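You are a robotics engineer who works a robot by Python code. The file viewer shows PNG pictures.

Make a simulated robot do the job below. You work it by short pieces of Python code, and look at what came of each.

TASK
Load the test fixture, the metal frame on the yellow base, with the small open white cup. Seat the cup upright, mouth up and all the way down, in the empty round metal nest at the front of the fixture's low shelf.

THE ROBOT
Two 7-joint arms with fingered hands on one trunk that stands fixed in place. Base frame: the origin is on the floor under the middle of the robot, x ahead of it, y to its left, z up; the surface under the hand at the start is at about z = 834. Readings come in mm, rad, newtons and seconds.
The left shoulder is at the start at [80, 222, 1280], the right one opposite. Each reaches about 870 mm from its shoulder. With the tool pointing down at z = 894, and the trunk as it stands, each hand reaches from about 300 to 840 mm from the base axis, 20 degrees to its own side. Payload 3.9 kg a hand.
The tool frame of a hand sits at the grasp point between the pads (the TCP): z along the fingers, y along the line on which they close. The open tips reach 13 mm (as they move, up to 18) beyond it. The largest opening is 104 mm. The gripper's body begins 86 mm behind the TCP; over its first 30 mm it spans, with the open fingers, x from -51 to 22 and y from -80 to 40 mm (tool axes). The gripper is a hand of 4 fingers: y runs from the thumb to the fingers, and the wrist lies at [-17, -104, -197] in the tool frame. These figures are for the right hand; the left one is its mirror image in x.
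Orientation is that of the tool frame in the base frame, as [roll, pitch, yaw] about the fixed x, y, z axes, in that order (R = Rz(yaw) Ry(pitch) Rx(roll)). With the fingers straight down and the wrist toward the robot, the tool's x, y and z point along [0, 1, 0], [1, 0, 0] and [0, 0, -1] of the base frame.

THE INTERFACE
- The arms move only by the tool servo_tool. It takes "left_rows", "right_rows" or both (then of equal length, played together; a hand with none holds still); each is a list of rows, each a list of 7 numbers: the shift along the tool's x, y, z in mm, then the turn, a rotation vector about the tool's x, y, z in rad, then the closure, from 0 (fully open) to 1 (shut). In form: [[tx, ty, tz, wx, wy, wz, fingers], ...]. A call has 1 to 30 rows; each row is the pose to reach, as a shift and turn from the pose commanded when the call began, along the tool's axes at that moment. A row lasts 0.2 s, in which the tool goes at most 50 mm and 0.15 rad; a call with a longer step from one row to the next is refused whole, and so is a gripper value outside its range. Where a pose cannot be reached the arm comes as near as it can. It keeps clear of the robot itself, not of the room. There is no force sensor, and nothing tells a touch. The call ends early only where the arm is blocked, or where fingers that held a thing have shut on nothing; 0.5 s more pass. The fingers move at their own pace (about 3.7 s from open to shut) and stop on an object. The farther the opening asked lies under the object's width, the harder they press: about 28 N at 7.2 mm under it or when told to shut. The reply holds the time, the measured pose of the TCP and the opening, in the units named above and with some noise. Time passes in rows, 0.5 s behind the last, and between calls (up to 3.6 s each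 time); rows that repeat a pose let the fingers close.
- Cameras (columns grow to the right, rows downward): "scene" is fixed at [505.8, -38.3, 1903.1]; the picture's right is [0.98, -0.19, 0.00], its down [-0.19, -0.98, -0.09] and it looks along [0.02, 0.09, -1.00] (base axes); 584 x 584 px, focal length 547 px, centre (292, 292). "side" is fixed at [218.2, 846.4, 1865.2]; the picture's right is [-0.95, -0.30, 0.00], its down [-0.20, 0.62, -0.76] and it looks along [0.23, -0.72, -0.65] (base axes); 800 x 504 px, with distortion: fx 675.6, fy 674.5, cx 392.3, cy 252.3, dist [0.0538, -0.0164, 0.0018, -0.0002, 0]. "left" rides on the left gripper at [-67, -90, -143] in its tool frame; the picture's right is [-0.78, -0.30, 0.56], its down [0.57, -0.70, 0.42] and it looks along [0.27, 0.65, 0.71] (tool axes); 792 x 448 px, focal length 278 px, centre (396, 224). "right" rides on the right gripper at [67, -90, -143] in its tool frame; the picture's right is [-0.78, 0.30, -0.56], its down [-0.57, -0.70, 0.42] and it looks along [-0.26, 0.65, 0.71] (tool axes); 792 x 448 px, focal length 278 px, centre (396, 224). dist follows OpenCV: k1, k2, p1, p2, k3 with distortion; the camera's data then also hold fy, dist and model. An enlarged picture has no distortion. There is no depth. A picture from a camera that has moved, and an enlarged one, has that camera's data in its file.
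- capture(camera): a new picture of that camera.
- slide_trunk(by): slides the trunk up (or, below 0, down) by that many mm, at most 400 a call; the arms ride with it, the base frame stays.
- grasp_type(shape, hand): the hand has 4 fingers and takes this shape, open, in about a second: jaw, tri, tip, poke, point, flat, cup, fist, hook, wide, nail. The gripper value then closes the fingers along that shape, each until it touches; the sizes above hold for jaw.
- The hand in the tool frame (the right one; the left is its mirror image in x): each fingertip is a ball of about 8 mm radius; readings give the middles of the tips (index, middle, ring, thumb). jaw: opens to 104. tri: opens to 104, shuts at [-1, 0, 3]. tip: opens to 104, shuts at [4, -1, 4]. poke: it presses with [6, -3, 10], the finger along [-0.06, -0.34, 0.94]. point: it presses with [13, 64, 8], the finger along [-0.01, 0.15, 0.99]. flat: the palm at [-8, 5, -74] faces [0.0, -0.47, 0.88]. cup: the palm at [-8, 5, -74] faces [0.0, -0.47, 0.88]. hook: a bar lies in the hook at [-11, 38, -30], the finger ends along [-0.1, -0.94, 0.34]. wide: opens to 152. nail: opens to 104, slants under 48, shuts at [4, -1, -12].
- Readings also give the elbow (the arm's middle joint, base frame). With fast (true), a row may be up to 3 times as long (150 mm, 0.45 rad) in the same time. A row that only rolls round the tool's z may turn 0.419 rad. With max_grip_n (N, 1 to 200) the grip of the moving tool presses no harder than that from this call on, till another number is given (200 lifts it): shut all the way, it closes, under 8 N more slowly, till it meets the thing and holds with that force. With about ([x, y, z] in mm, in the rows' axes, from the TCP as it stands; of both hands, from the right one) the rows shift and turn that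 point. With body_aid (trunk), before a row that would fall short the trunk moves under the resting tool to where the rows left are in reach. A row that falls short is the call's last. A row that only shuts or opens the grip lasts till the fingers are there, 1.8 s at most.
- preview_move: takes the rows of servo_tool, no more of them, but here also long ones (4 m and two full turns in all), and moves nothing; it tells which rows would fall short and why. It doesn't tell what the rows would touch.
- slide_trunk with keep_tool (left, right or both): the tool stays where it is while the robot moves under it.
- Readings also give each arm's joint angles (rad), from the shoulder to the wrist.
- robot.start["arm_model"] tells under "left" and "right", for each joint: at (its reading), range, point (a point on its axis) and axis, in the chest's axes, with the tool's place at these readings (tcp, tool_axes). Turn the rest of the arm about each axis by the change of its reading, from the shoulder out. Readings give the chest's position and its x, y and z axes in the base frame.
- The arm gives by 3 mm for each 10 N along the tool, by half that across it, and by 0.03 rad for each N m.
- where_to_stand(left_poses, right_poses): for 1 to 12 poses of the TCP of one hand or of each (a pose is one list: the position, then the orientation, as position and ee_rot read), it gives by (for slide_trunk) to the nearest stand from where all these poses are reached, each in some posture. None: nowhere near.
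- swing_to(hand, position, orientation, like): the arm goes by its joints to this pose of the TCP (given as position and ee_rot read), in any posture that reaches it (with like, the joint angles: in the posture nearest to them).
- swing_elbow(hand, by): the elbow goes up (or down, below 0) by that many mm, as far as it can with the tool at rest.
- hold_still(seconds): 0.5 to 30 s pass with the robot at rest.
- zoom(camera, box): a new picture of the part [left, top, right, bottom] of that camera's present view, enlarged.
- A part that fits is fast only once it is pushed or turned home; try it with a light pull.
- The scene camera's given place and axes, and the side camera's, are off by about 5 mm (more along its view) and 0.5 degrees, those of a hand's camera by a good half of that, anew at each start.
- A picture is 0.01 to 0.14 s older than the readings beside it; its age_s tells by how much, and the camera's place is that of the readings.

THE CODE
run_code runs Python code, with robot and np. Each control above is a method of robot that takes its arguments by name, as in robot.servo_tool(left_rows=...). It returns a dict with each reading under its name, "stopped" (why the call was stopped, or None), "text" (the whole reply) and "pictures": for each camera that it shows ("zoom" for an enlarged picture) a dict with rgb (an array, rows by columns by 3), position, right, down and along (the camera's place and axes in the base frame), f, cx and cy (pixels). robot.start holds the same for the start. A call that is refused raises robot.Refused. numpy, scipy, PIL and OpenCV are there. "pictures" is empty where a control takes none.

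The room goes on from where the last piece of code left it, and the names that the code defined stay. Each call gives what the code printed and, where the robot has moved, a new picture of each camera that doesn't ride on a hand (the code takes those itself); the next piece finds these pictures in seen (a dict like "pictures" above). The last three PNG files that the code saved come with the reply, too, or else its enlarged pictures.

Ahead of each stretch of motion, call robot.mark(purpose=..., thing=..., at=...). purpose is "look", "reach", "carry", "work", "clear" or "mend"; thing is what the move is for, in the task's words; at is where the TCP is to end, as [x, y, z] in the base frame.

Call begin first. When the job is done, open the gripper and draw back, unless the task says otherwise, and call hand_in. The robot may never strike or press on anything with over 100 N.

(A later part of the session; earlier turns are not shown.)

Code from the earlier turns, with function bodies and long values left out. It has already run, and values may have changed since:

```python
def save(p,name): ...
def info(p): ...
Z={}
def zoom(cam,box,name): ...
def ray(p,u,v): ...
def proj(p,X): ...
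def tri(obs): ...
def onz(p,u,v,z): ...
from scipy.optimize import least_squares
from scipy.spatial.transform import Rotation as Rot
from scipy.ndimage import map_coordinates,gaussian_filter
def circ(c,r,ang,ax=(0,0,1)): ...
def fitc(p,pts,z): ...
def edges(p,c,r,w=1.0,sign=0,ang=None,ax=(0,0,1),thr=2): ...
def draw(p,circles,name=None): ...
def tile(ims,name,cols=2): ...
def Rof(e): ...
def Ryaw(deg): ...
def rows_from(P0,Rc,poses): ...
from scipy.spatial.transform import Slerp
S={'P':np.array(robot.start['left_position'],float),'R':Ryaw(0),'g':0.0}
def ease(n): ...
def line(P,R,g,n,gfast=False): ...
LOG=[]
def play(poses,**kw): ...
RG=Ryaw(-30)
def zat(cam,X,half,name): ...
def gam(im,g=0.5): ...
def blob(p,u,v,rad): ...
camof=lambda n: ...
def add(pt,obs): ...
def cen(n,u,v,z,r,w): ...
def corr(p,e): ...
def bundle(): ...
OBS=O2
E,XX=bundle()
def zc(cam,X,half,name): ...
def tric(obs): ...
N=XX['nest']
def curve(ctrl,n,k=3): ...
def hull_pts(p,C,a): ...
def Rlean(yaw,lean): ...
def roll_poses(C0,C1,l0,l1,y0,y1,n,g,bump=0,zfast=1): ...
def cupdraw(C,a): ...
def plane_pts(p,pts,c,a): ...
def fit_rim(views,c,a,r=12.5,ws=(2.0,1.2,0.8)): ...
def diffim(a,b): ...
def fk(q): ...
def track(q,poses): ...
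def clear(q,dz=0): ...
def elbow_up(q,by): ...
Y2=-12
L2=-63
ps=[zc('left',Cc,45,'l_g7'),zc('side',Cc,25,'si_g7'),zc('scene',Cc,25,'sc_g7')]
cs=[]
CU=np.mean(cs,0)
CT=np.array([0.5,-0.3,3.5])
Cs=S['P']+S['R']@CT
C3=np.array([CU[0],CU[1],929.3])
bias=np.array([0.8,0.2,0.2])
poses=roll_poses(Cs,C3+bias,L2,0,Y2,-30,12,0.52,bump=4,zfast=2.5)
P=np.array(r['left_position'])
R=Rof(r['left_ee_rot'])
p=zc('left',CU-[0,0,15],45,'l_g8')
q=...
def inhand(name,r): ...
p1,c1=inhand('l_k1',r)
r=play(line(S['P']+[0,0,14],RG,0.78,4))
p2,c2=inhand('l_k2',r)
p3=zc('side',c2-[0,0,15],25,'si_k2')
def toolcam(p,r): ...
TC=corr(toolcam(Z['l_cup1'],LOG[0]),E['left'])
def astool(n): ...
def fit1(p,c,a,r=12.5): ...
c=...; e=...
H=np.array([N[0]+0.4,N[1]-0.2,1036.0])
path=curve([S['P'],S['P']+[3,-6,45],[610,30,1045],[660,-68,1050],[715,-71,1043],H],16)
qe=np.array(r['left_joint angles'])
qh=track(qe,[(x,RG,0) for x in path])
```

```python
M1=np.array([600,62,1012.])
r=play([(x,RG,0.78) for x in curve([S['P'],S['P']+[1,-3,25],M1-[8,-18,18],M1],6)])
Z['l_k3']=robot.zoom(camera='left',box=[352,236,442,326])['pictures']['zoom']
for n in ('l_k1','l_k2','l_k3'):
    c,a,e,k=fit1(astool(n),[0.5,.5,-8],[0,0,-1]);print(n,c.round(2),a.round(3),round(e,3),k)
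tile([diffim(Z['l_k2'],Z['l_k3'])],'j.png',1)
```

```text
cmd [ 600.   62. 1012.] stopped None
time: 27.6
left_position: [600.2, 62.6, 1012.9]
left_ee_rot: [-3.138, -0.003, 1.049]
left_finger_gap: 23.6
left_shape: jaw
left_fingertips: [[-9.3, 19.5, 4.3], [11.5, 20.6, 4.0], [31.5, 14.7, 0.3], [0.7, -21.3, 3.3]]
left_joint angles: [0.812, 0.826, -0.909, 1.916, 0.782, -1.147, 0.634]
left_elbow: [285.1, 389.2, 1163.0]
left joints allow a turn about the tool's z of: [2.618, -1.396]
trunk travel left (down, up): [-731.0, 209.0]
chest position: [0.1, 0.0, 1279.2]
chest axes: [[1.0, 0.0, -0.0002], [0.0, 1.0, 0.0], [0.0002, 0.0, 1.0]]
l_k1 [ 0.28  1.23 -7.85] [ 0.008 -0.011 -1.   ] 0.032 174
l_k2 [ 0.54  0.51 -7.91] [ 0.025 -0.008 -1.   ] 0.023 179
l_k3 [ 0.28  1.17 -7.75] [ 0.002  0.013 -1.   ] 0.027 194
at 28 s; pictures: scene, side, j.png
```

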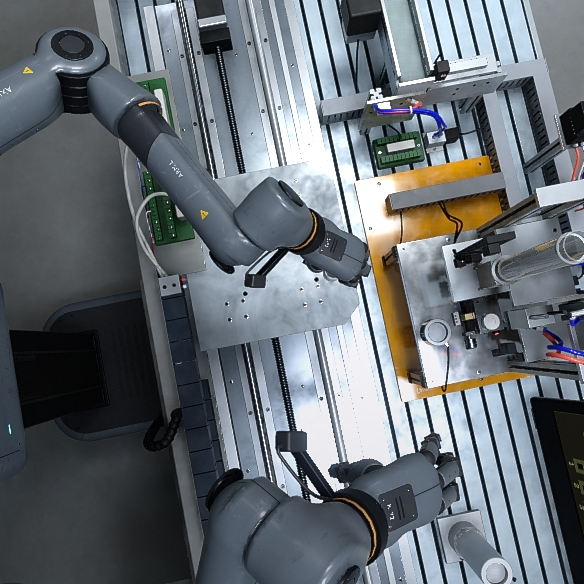

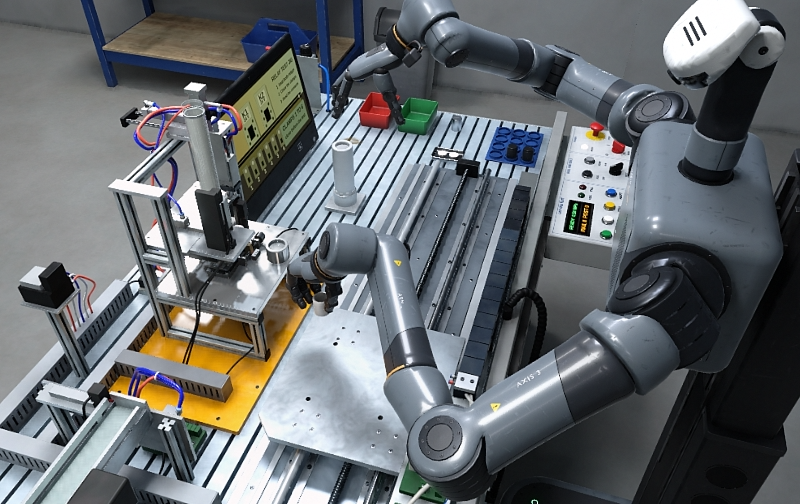

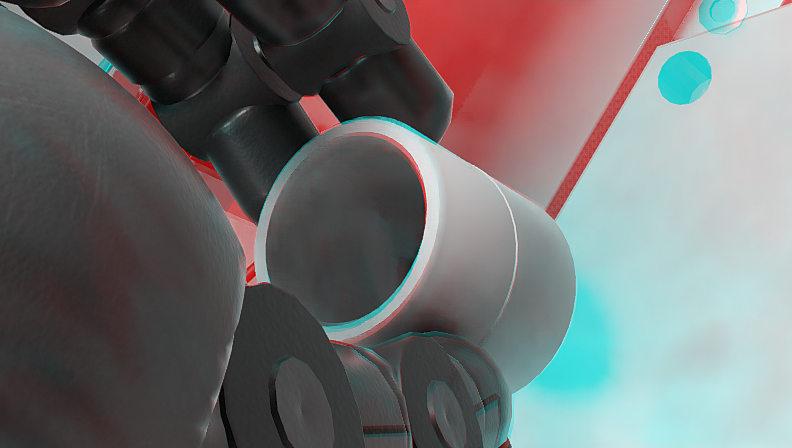

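```python
H=np.array([N[0]-0.2,N[1]-0.3,1034.5])
path=curve([S['P'],[615,20,1040],[660,-66,1048],[715,-71,1042],H],13)
r=play([(x,RG,0.78) for x in path])
def look(tag):
    Z['l_'+tag]=robot.zoom(camera='left',box=[352,236,442,326])['pictures']['zoom']
    c,a,e,k=fit1(astool('l_'+tag),[0.5,.5,-8],[0,0,-1]);print('in tool',c.round(2),a.round(3),round(e,3),k)
    pw=corr(Z['l_'+tag],E['left'])
    Rw=np.array([pw['right'],pw['down'],pw['along']]).T@np.array([TC['right'],TC['down'],TC['along']]);Pw=pw['position']-Rw@TC['position']
    cw,aw=Pw+Rw@c,Rw@a;print('rim',cw.round(2),aw.round(3),'bottom',(cw-35*aw).round(2),'nest',N.round(2))
    ps=[zc('left',N+[0,0,15],50,'l2_'+tag),zc('side',N+[0,0,15],25,'si_'+tag),zc('right',N+[0,0,15],30,'r_'+tag),zc('scene',N+[0,0,15],60,'sc_'+tag)]
    tile([gam(draw(p,[(cw,12.5,aw),(cw-35*aw,14.5,aw),(N,17)]),.7) for p in ps],tag+'.png')
    return ps,cw,aw
ps,cw,aw=look('h1')
```

```text
cmd [ 748.3  -68.  1034.5] stopped None
time: 30.7
left_position: [747.8, -67.1, 1034.8]
left_ee_rot: [3.141, 0.0, 1.049]
left_finger_gap: 24.1
left_shape: jaw
left_fingertips: [[-9.3, 19.5, 4.3], [11.6, 19.1, 3.5], [31.5, 14.7, 0.3], [0.7, -21.3, 3.3]]
left_joint angles: [1.295, 0.213, -0.984, 0.869, 0.944, -0.988, 0.361]
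left_elbow: [371.5, 187.6, 1218.8]
left joints allow a turn about the tool's z of: [0.349, -0.873]
trunk travel left (down, up): [-731.0, 209.0]
chest position: [0.1, 0.1, 1279.2]
chest axes: [[1.0, 0.0, -0.0001], [0.0, 1.0, 0.0], [0.0001, 0.0, 1.0]]
in tool [ 0.77  0.94 -8.11] [ 0.048 -0.004 -0.999] 0.024 200
rim [ 747.65  -68.24 1042.57] [0.019 0.044 0.999] bottom [ 746.97  -69.8  1007.61] nest [ 748.54  -67.7  1001.29]
at 31 s; pictures: scene, side, h1.png
```

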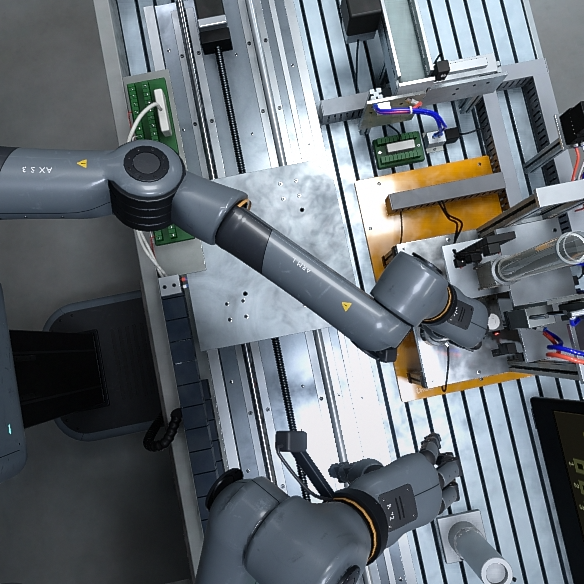

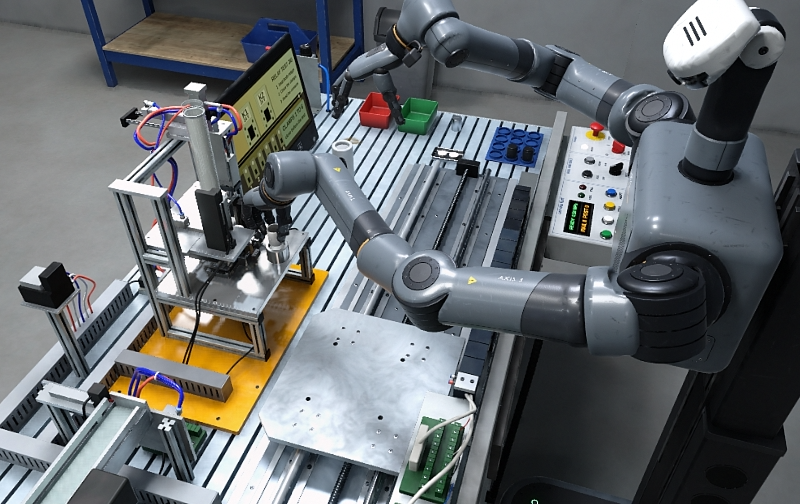

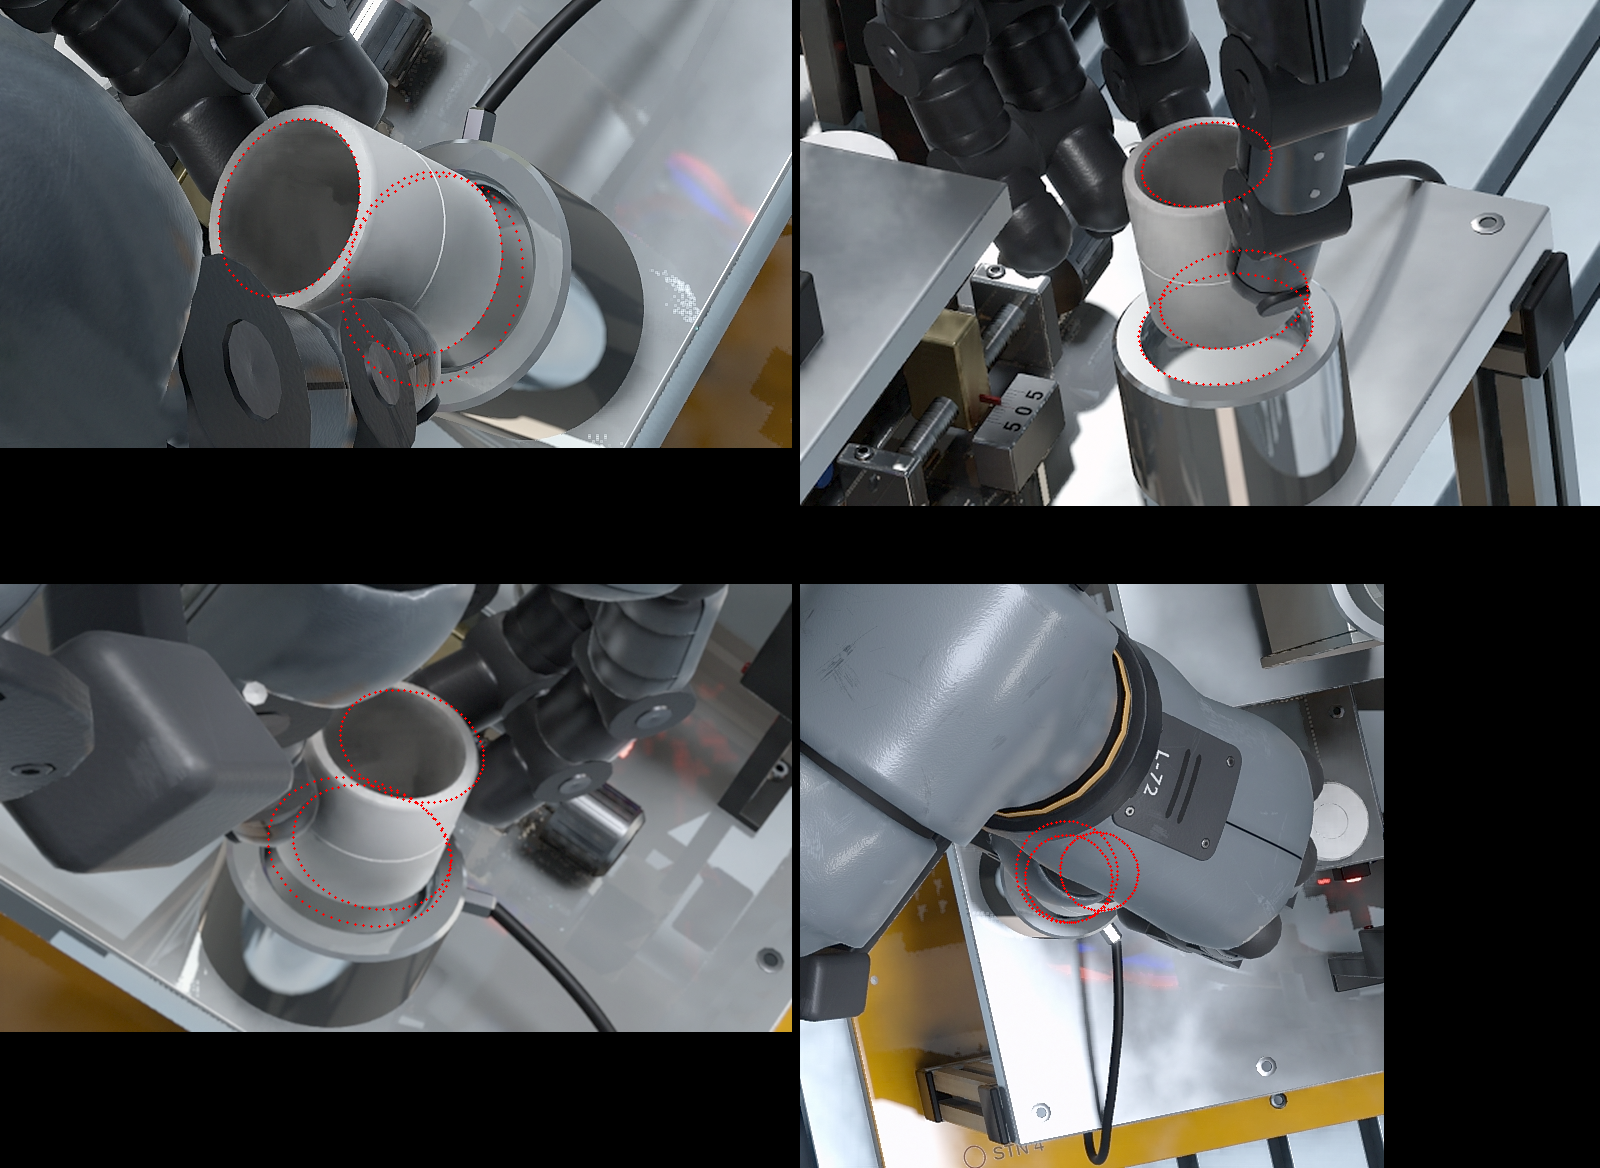

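```python
AN=np.linspace(0,2*np.pi,180,endpoint=False)
def shifted(p,d):
    q=dict(p);q['position']=np.array(p['position'])+d[0]*np.array(p['right'])+d[1]*np.array(p['down'])+d[2]*np.array(p['along']);return q
def ridge(p,c,r,a,mask,w=1.5):
    g=gaussian_filter(p['rgb'].astype(float).mean(2),.7);g=g-gaussian_filter(g,3)
    U=np.array([proj(p,circ(c+a*t,r,AN,a)) for t in np.linspace(-w,w,61)]);V=map_coordinates(g,[U[...,1]-.5,U[...,0]-.5],order=1);i=V.argmax(0)
    X=circ(c,r,AN,a);vis=((X-c)*(p['position']-X)).sum(1)/r/np.linalg.norm(p['position']-c)>0.15
    return np.array([U[i[k],k] for k in range(180) if vis[k] and mask(*U[i[k],k])])
# nest radii from the clear first views
p=corr(Z['sc_nest'],E['scene'])
for r0,sg in ((17,1),(21.9,-1)): print(fitc(p,edges(p,N,r0,.7,sg),N[2]))
nm=[lambda u,v:u>482 or (v>360 and u>452),lambda u,v:v>318,lambda u,v:v>305 or (u<280 and v>268)]
sm=[lambda u,v:150<v<295,lambda u,v:340<u<430,lambda u,v:320<u<440]
def joint(ps,cw,aw,D):
    D=np.array(D,float);c=cw.copy();a=aw.copy()
    for w in (1.2,.8,.6):
        ob=[]
        for i in range(3):
            p=shifted(ps[i],D[i])
            e=edges(p,N,17,w,1,AN,thr=20);ob.append((i,'n',17,[x for x in e if nm[i](*x)]))
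            e=edges(p,N-[0,0,.8],22.7,w,-1,AN,thr=30);ob.append((i,'o',22.7,[x for x in e if nm[i](*x) and (i!=1 or x[1]>365) and (i!=2 or x[1]>330) and (i!=0 or x[0]>520)]))
            ob.append((i,'c',12.5,edges(p,c,12.5,w+.3,1,AN,ax=a,thr=60)))
            ob.append((i,'s',15.05,ridge(p,c-17.5*a,15.05,a,sm[i])))
        def un(q): aa=np.r_[q[3:5],1];return q[:3],aa/np.linalg.norm(aa),q[5:14].reshape(3,3)
        def f(q,sp=False):
            cc,aa,DD=un(q);res=[]
            for i,k,r_,e in ob:
                if len(e)==0: res.append(np.zeros(0));continue
                o,ax={'n':(N,np.array([0,0,1.])),'o':(N-[0,0,.8],np.array([0,0,1.])),'c':(cc,aa),'s':(cc-17.5*aa,aa)}[k]
                res.append((np.linalg.norm(plane_pts(shifted(ps[i],DD[i]),e,o,ax)-o,axis=1)-r_-(q[14] if k=='o' else 0))/.1)
            return res if sp else np.r_[np.concatenate(res),q[5:14]/1.0,q[14]/.2]
        s=least_squares(f,np.r_[c,a[:2],D.ravel(),0],loss='cauchy');c,a,D=un(s.x)
    print([(o[0],o[1],len(x),round(float(np.median(abs(x)))*.1,2)) for o,x in zip(ob,f(s.x,True)) if len(x)])
    print('D',D.round(2).tolist(),'rim-N',(c-N).round(2),'axis',a.round(3),'bottom-N',(c-35*a-N).round(2))
    return c,a,D
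c,a,D=joint(ps,cw+[0.3,1.2,0.8],aw,[[-1.7,.8,0],[0,0,0],[1.0,.5,0]])
tile([gam(draw(shifted(ps[i],D[i]),[(c,12.5,a),(c-17.5*a,15,a),(c-34.5*a,15,a),(N,17),(N-[0,0,30],22.7)]),.7) for i in range(3)],'k.png')
```

```text
(array([748.79029808, -67.79840193,  16.79159978]), np.float64(0.02372092680500515))
(array([748.79124408, -67.81290417,  21.43788497]), np.float64(0.02358787506317661))
[(0, 'n', 73, 0.05), (0, 'o', 29, 0.03), (0, 'c', 134, 0.05), (0, 's', 42, 0.04), (1, 'n', 55, 0.15), (1, 'o', 38, 0.13), (1, 'c', 95, 0.05), (1, 's', 41, 0.05), (2, 'n', 80, 0.06), (2, 'o', 37, 0.07), (2, 'c', 117, 0.06), (2, 's', 46, 0.06)]
D [[-2.25, 0.99, -1.5], [0.05, -0.11, -0.27], [3.01, -1.34, -2.2]] rim-N [-0.49  1.65 42.81] axis [0.022 0.045 0.999] bottom-N [-1.26  0.06  7.85]
at 31 s; pictures: k.png
```

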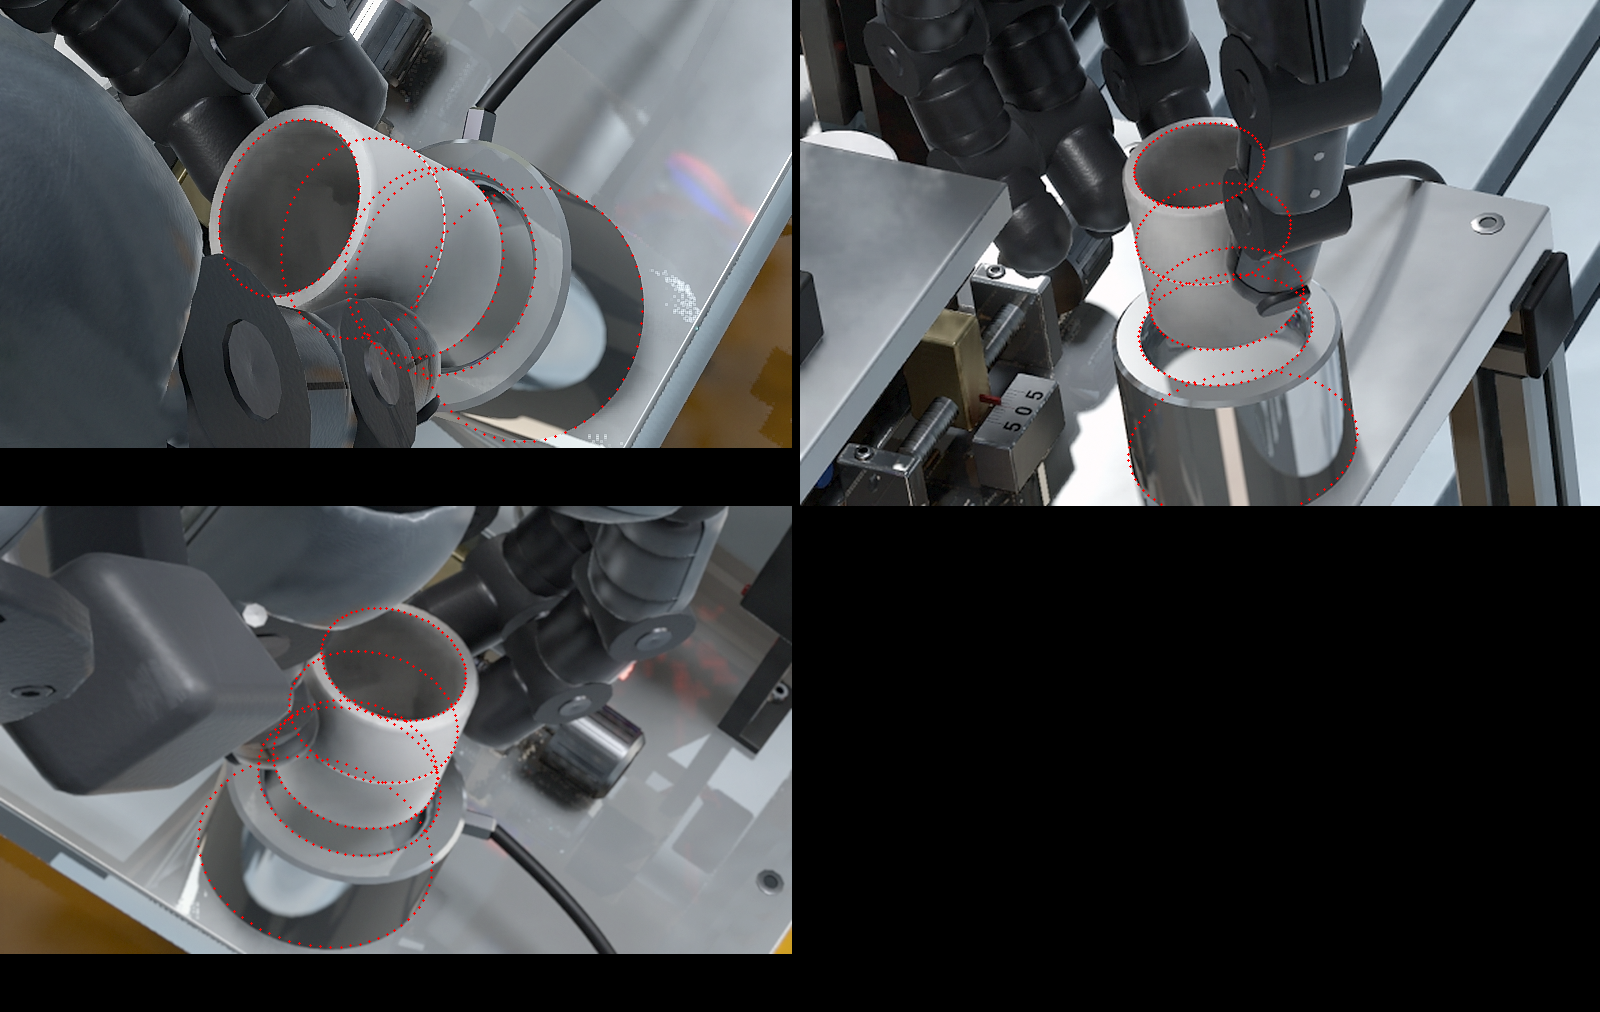

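```python
for n,uv in (('si_nest',(390,168)),('l_nest',(432,120)),('r_nest',(420,159))):
    p=corr(Z[n],E[camof(n)]);zs=np.arange(4,14,.05);rr_=[np.linalg.norm(onz(p,*uv,N[2]-z)[:2]-N[:2]) for z in zs];print(n,'depth',zs[np.argmin(abs(np.array(rr_)-15.9))].round(1))
bot=c-35*a
Rc=Rot.from_rotvec(np.cross(a,[0,0,1])*0.65).as_matrix()
arm=-a*26.9   # TCP to cup bottom
shift=np.r_[(N-bot)[:2],0]-(Rc@arm-arm)+np.array([-0.1,-0.2,0])
R2=Rc@S['R'];sl=Slerp([0,1],Rot.from_matrix([S['R'],R2]))
dz=[1.0,3.0,5.5,8.0,10.5,13.0,15.0,16.3,16.9];fr=[.35,.8,1,1,1,1,1,1,1]
poses=[(S['P']+shift*f-[0,0,z],sl(f).as_matrix(),0.78) for z,f in zip(dz,fr)]
print(shift.round(2))
robot.mark(purpose='carry',thing='small open white cup down into the round metal nest',at=poses[-1][0].tolist())
r=play(poses)
ps,cw,aw=look('h2')
```

```text
si_nest depth 8.3
l_nest depth 8.1
r_nest depth 8.3
[ 0.78 -1.06  0.03]
cmd [ 749.1  -69.1 1017.6] stopped None
time: 32.7
left_position: [747.9, -69.4, 1018.1]
left_ee_rot: [-3.141, -0.03, 1.047]
left_finger_gap: 24.1
left_shape: jaw
left_fingertips: [[-9.3, 19.5, 4.3], [11.6, 19.1, 3.5], [31.5, 14.7, 0.3], [0.7, -21.3, 3.3]]
left_joint angles: [1.288, 0.183, -1.012, 0.829, 0.913, -0.96, 0.365]
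left_elbow: [365.5, 183.5, 1214.1]
left joints allow a turn about the tool's z of: [0.349, -0.873]
trunk travel left (down, up): [-731.0, 209.0]
chest position: [-0.1, -0.1, 1279.2]
chest axes: [[1.0, 0.0, 0.0], [0.0, 1.0, 0.0001], [0.0, -0.0001, 1.0]]
in tool [ 0.57  0.87 -8.78] [ 0.032 -0.005 -0.999] 0.029 203
rim [ 748.69  -69.73 1026.81] [-0.002  0.004  1.   ] bottom [748.76 -69.86 991.81] nest [ 748.54  -67.7  1001.29]
at 33 s; pictures: scene, side, h2.png
```

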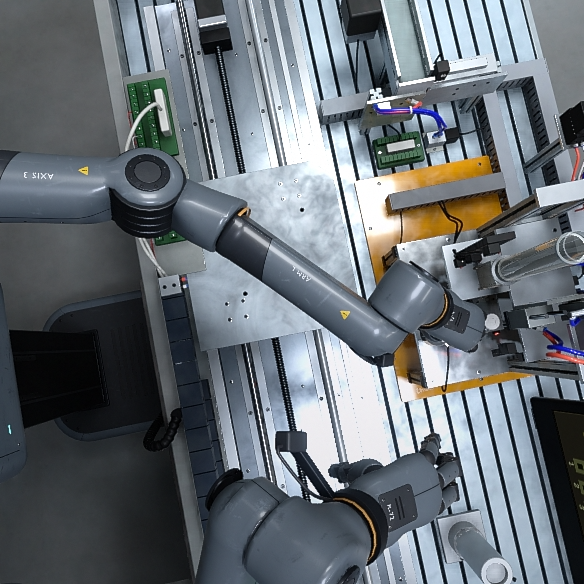

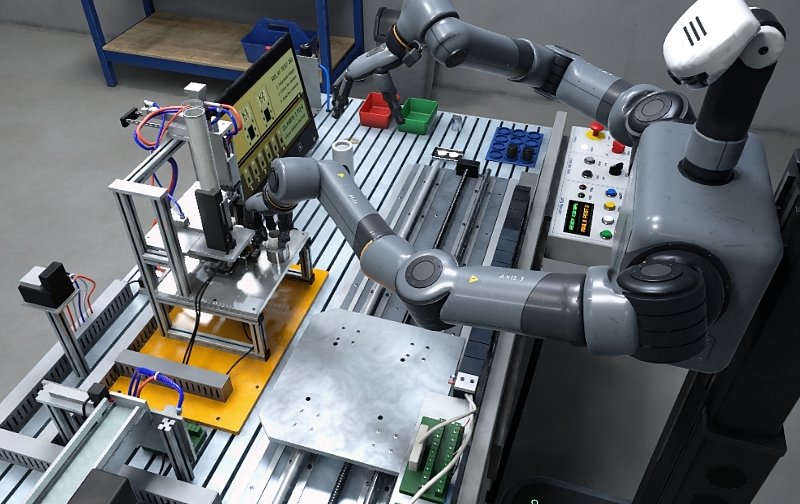

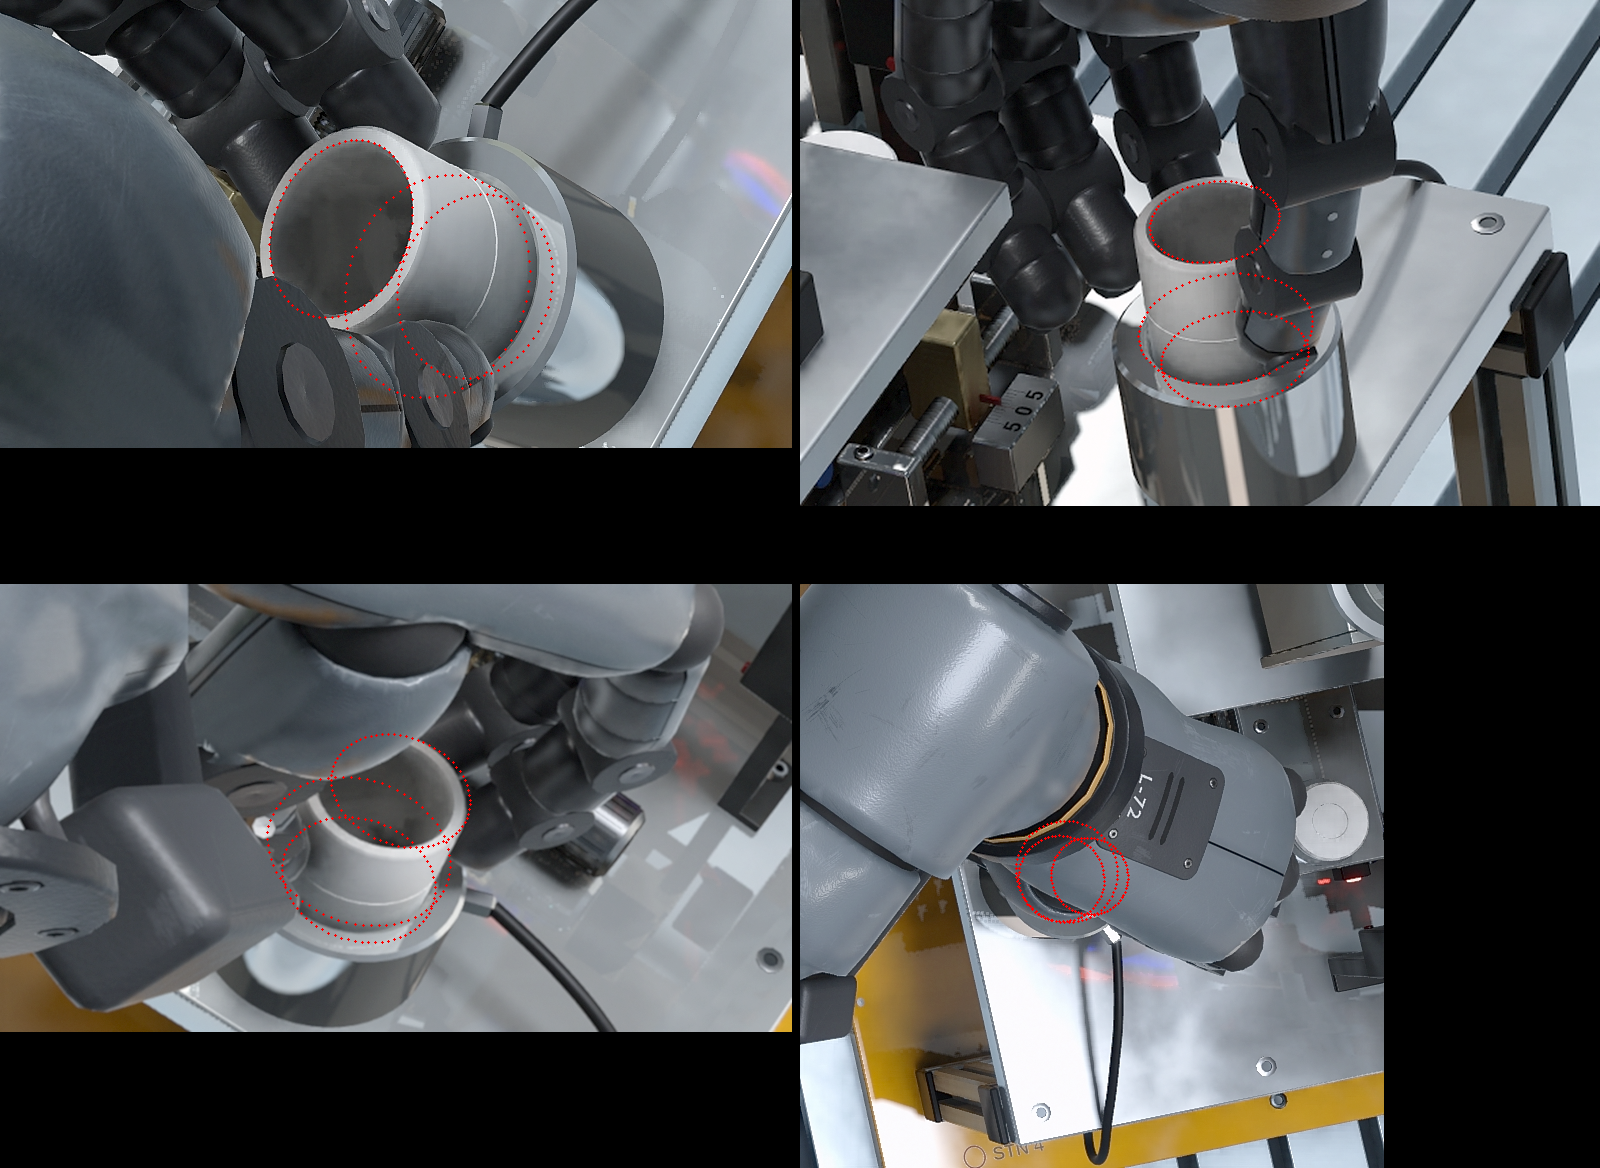

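```python
nm=[lambda u,v:u>505,lambda u,v:v>335 and u<445,lambda u,v:v>322 and u>305]
sm=[lambda u,v:185<v<315,lambda u,v:352<u<432,lambda u,v:318<u<425]
c,a,D2=joint(ps,N+[0,0,26.7],np.array([0,0,1.]),D)
ok=np.linalg.norm((c-N)[:2])<1.5 and abs(c[2]-N[2]-26.8)<0.8
print('seated',ok)
if ok:
    END=np.array([615,10,1110.])
    robot.mark(purpose='clear',thing='small open white cup, seated in the nest',at=END.tolist())
    P0=S['P'].copy();R2=S['R'].copy()
    up=[P0+[0,0,4],P0+[0,0,12],P0+[-0.5,0,21],P0+[-2,0,28],P0+[-8,0,33],P0+[-20,0,37],P0+[-38,2,43],P0+[-59,9,52],P0+[-80,23,62],P0+[-99,41,73],P0+[-115,58,82],P0+[-126,70,88],P0+[-132,77,91],END]
    poses=[(P0,R2,0.62)]+[(x,R2,0.62 if k<6 else 0.62-0.054*(k-5)) for k,x in enumerate(up)]
    pv=robot.preview_move(left_rows=rows_from(S['P'],S['R'],poses))['text'];print(pv)
    r=play(poses[:1])
    if r['left_finger_gap']>36 and pv.startswith('every'):
        r=play(poses[1:])
    ps=[zc('left',N+[0,0,10],40,'l_e'),zc('side',N+[0,0,10],25,'si_e'),zc('right',N+[0,0,10],30,'r_e'),zc('scene',N+[0,0,10],25,'sc_e')]
    tile([gam(p['rgb'],.9) for p in ps],'end.png')
```

```text
[(0, 'n', 40, 0.12), (0, 'o', 33, 0.04), (0, 'c', 140, 0.03), (0, 's', 40, 0.02), (1, 'n', 37, 0.12), (1, 'o', 37, 0.17), (1, 'c', 91, 0.04), (1, 's', 36, 0.04), (2, 'n', 36, 0.07), (2, 'o', 33, 0.12), (2, 'c', 95, 0.05), (2, 's', 40, 0.06)]
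D [[-1.4, 0.92, -1.2], [-0.09, -0.14, 0.91], [2.95, -1.32, -2.31]] rim-N [-1.00e-02 -4.20e-01  2.67e+01] axis [0.001 0.004 1.   ] bottom-N [-0.04 -0.54 -8.3 ]
seated True
every row is in reach
left fingertips at the last pose, as now bent (base frame): [[627.0, -7.0, 1106.0], [636.0, 10.0, 1107.0], [642.0, 30.0, 1110.0], [596.0, 21.0, 1107.0]]
cmd [ 749.1  -69.1 1017.6] stopped None
time: 34.0
left_position: [749.0, -68.3, 1016.5]
left_ee_rot: [-3.141, -0.03, 1.047]
left_finger_gap: 38.6
left_shape: jaw
left_fingertips: [[-8.6, 26.7, 4.4], [11.2, 28.5, 4.1], [32.0, 28.0, 1.5], [0.1, -28.5, 3.1]]
left_joint angles: [1.285, 0.187, -1.012, 0.838, 0.911, -0.963, 0.368]
left_elbow: [365.4, 184.2, 1216.2]
left joints allow a turn about the tool's z of: [0.349, -0.873]
trunk travel left (down, up): [-731.0, 209.0]
chest position: [0.2, 0.0, 1279.2]
chest axes: [[1.0, 0.0, -0.0002], [0.0, 1.0, 0.0001], [0.0002, -0.0001, 1.0]]
cmd [ 615.   10. 1110.] stopped None
time: 37.3
left_position: [614.3, 10.2, 1110.2]
left_ee_rot: [3.141, -0.03, 1.047]
left_finger_gap: 86.0
left_shape: jaw
left_fingertips: [[-11.5, 50.1, 4.1], [11.1, 49.7, 3.7], [34.6, 50.1, 1.5], [0.5, -50.7, 3.2]]
left_joint angles: [1.056, 0.714, -0.878, 1.852, 0.881, -1.34, 0.672]
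left_elbow: [334.8, 348.2, 1202.8]
left joints allow a turn about the tool's z of: [2.094, -2.618]
trunk travel left (down, up): [-731.0, 209.0]
chest position: [0.4, 0.5, 1278.8]
chest axes: [[1.0, 0.0, -0.0003], [0.0, 1.0, 0.0001], [0.0003, -0.0001, 1.0]]
at 37 s; pictures: scene, side, end.png
```

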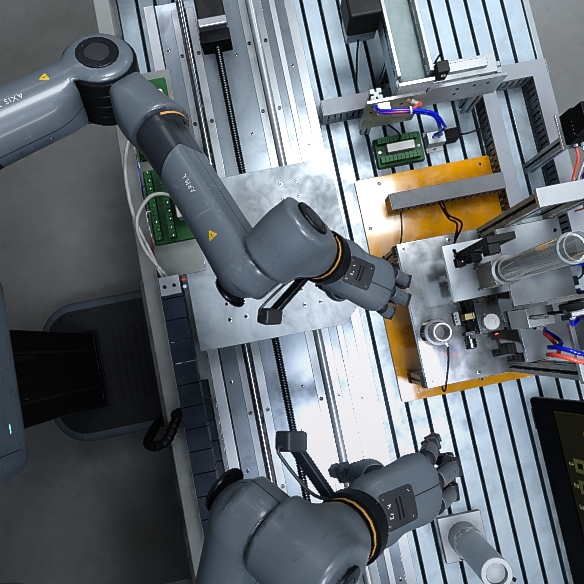

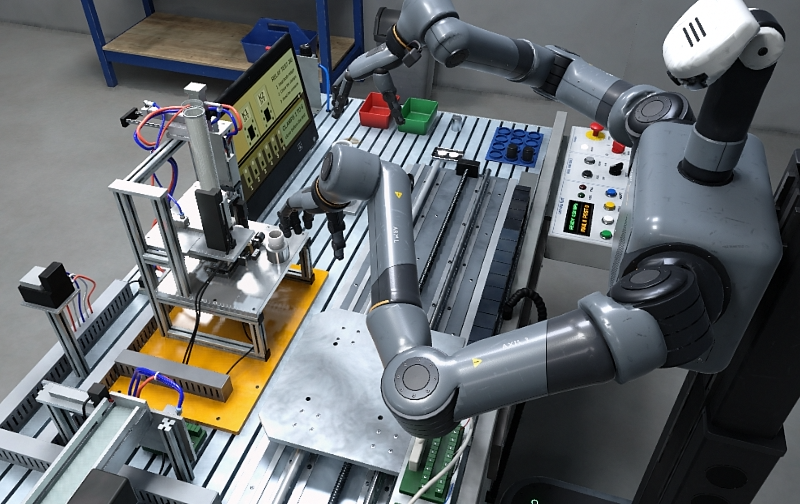

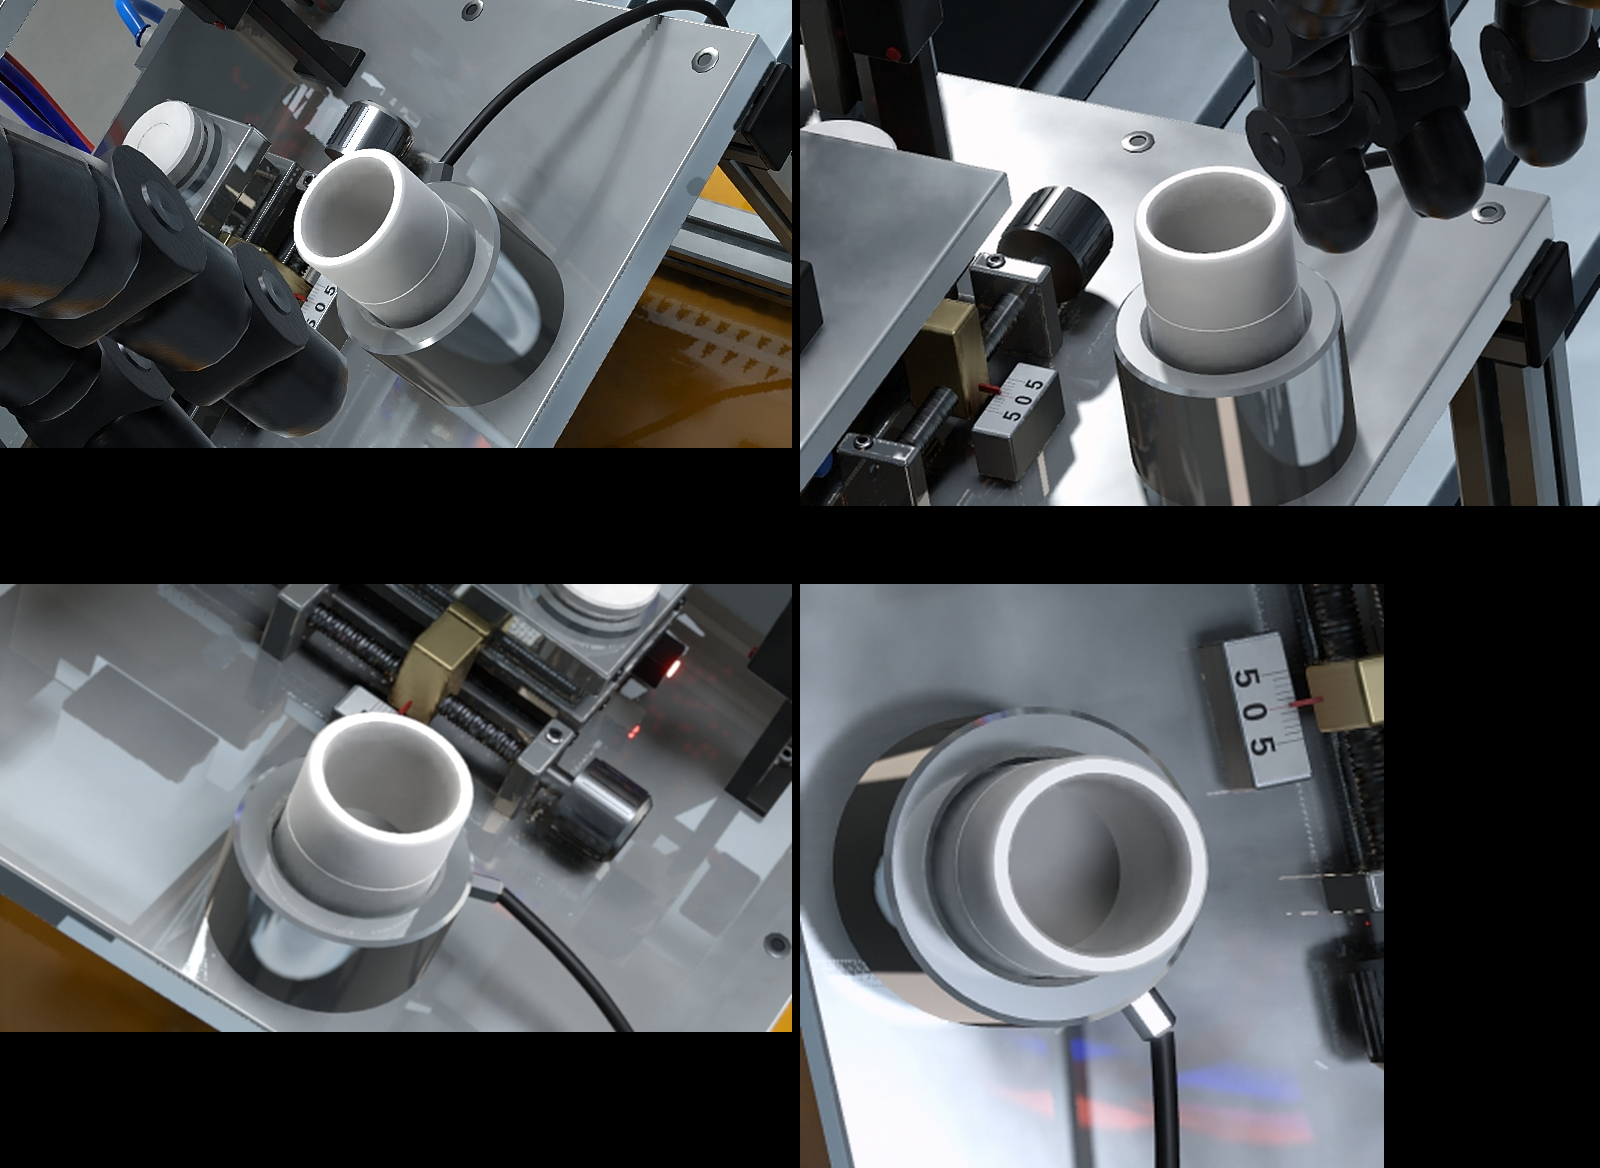

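```python
o=[]
for n,p,uv in (('si_e',ps[1],(411,211)),('sc_e',ps[3],(300,278))):
    z=N[2]+26.7;c=onz(p,*uv,z)
    for it in range(2):
        q,e=fitc(p,edges(p,c,12.5,1.0,1),z);c=np.r_[q[:2],z]
    o.append((n,*proj(p,c)[0]))
Nf=tric([(x[1],x[3],x[4]) for x in OBS if x[0]=='nest' and x[2] in('scene','side')])[0]
print('rim minus nest top',(tric(o)[0]-Nf).round(1))
tile([diffim(robot.start['pictures'][k],seen[k]) for k in ('scene','side')],'diff.png')
```

```text
rim minus nest top [ 0.1 -0.3 26.9]
at 37 s; pictures: diff.png
```

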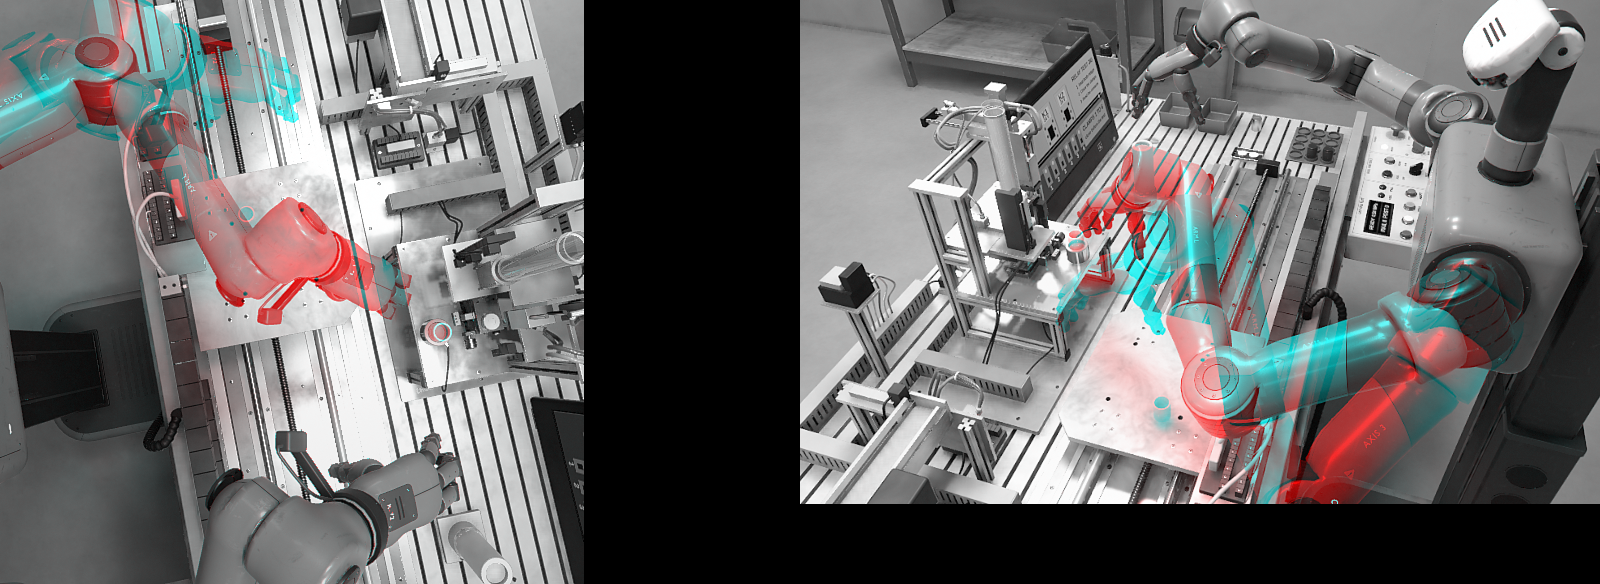

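Request:
hand_in()

```text
Handed in.
```

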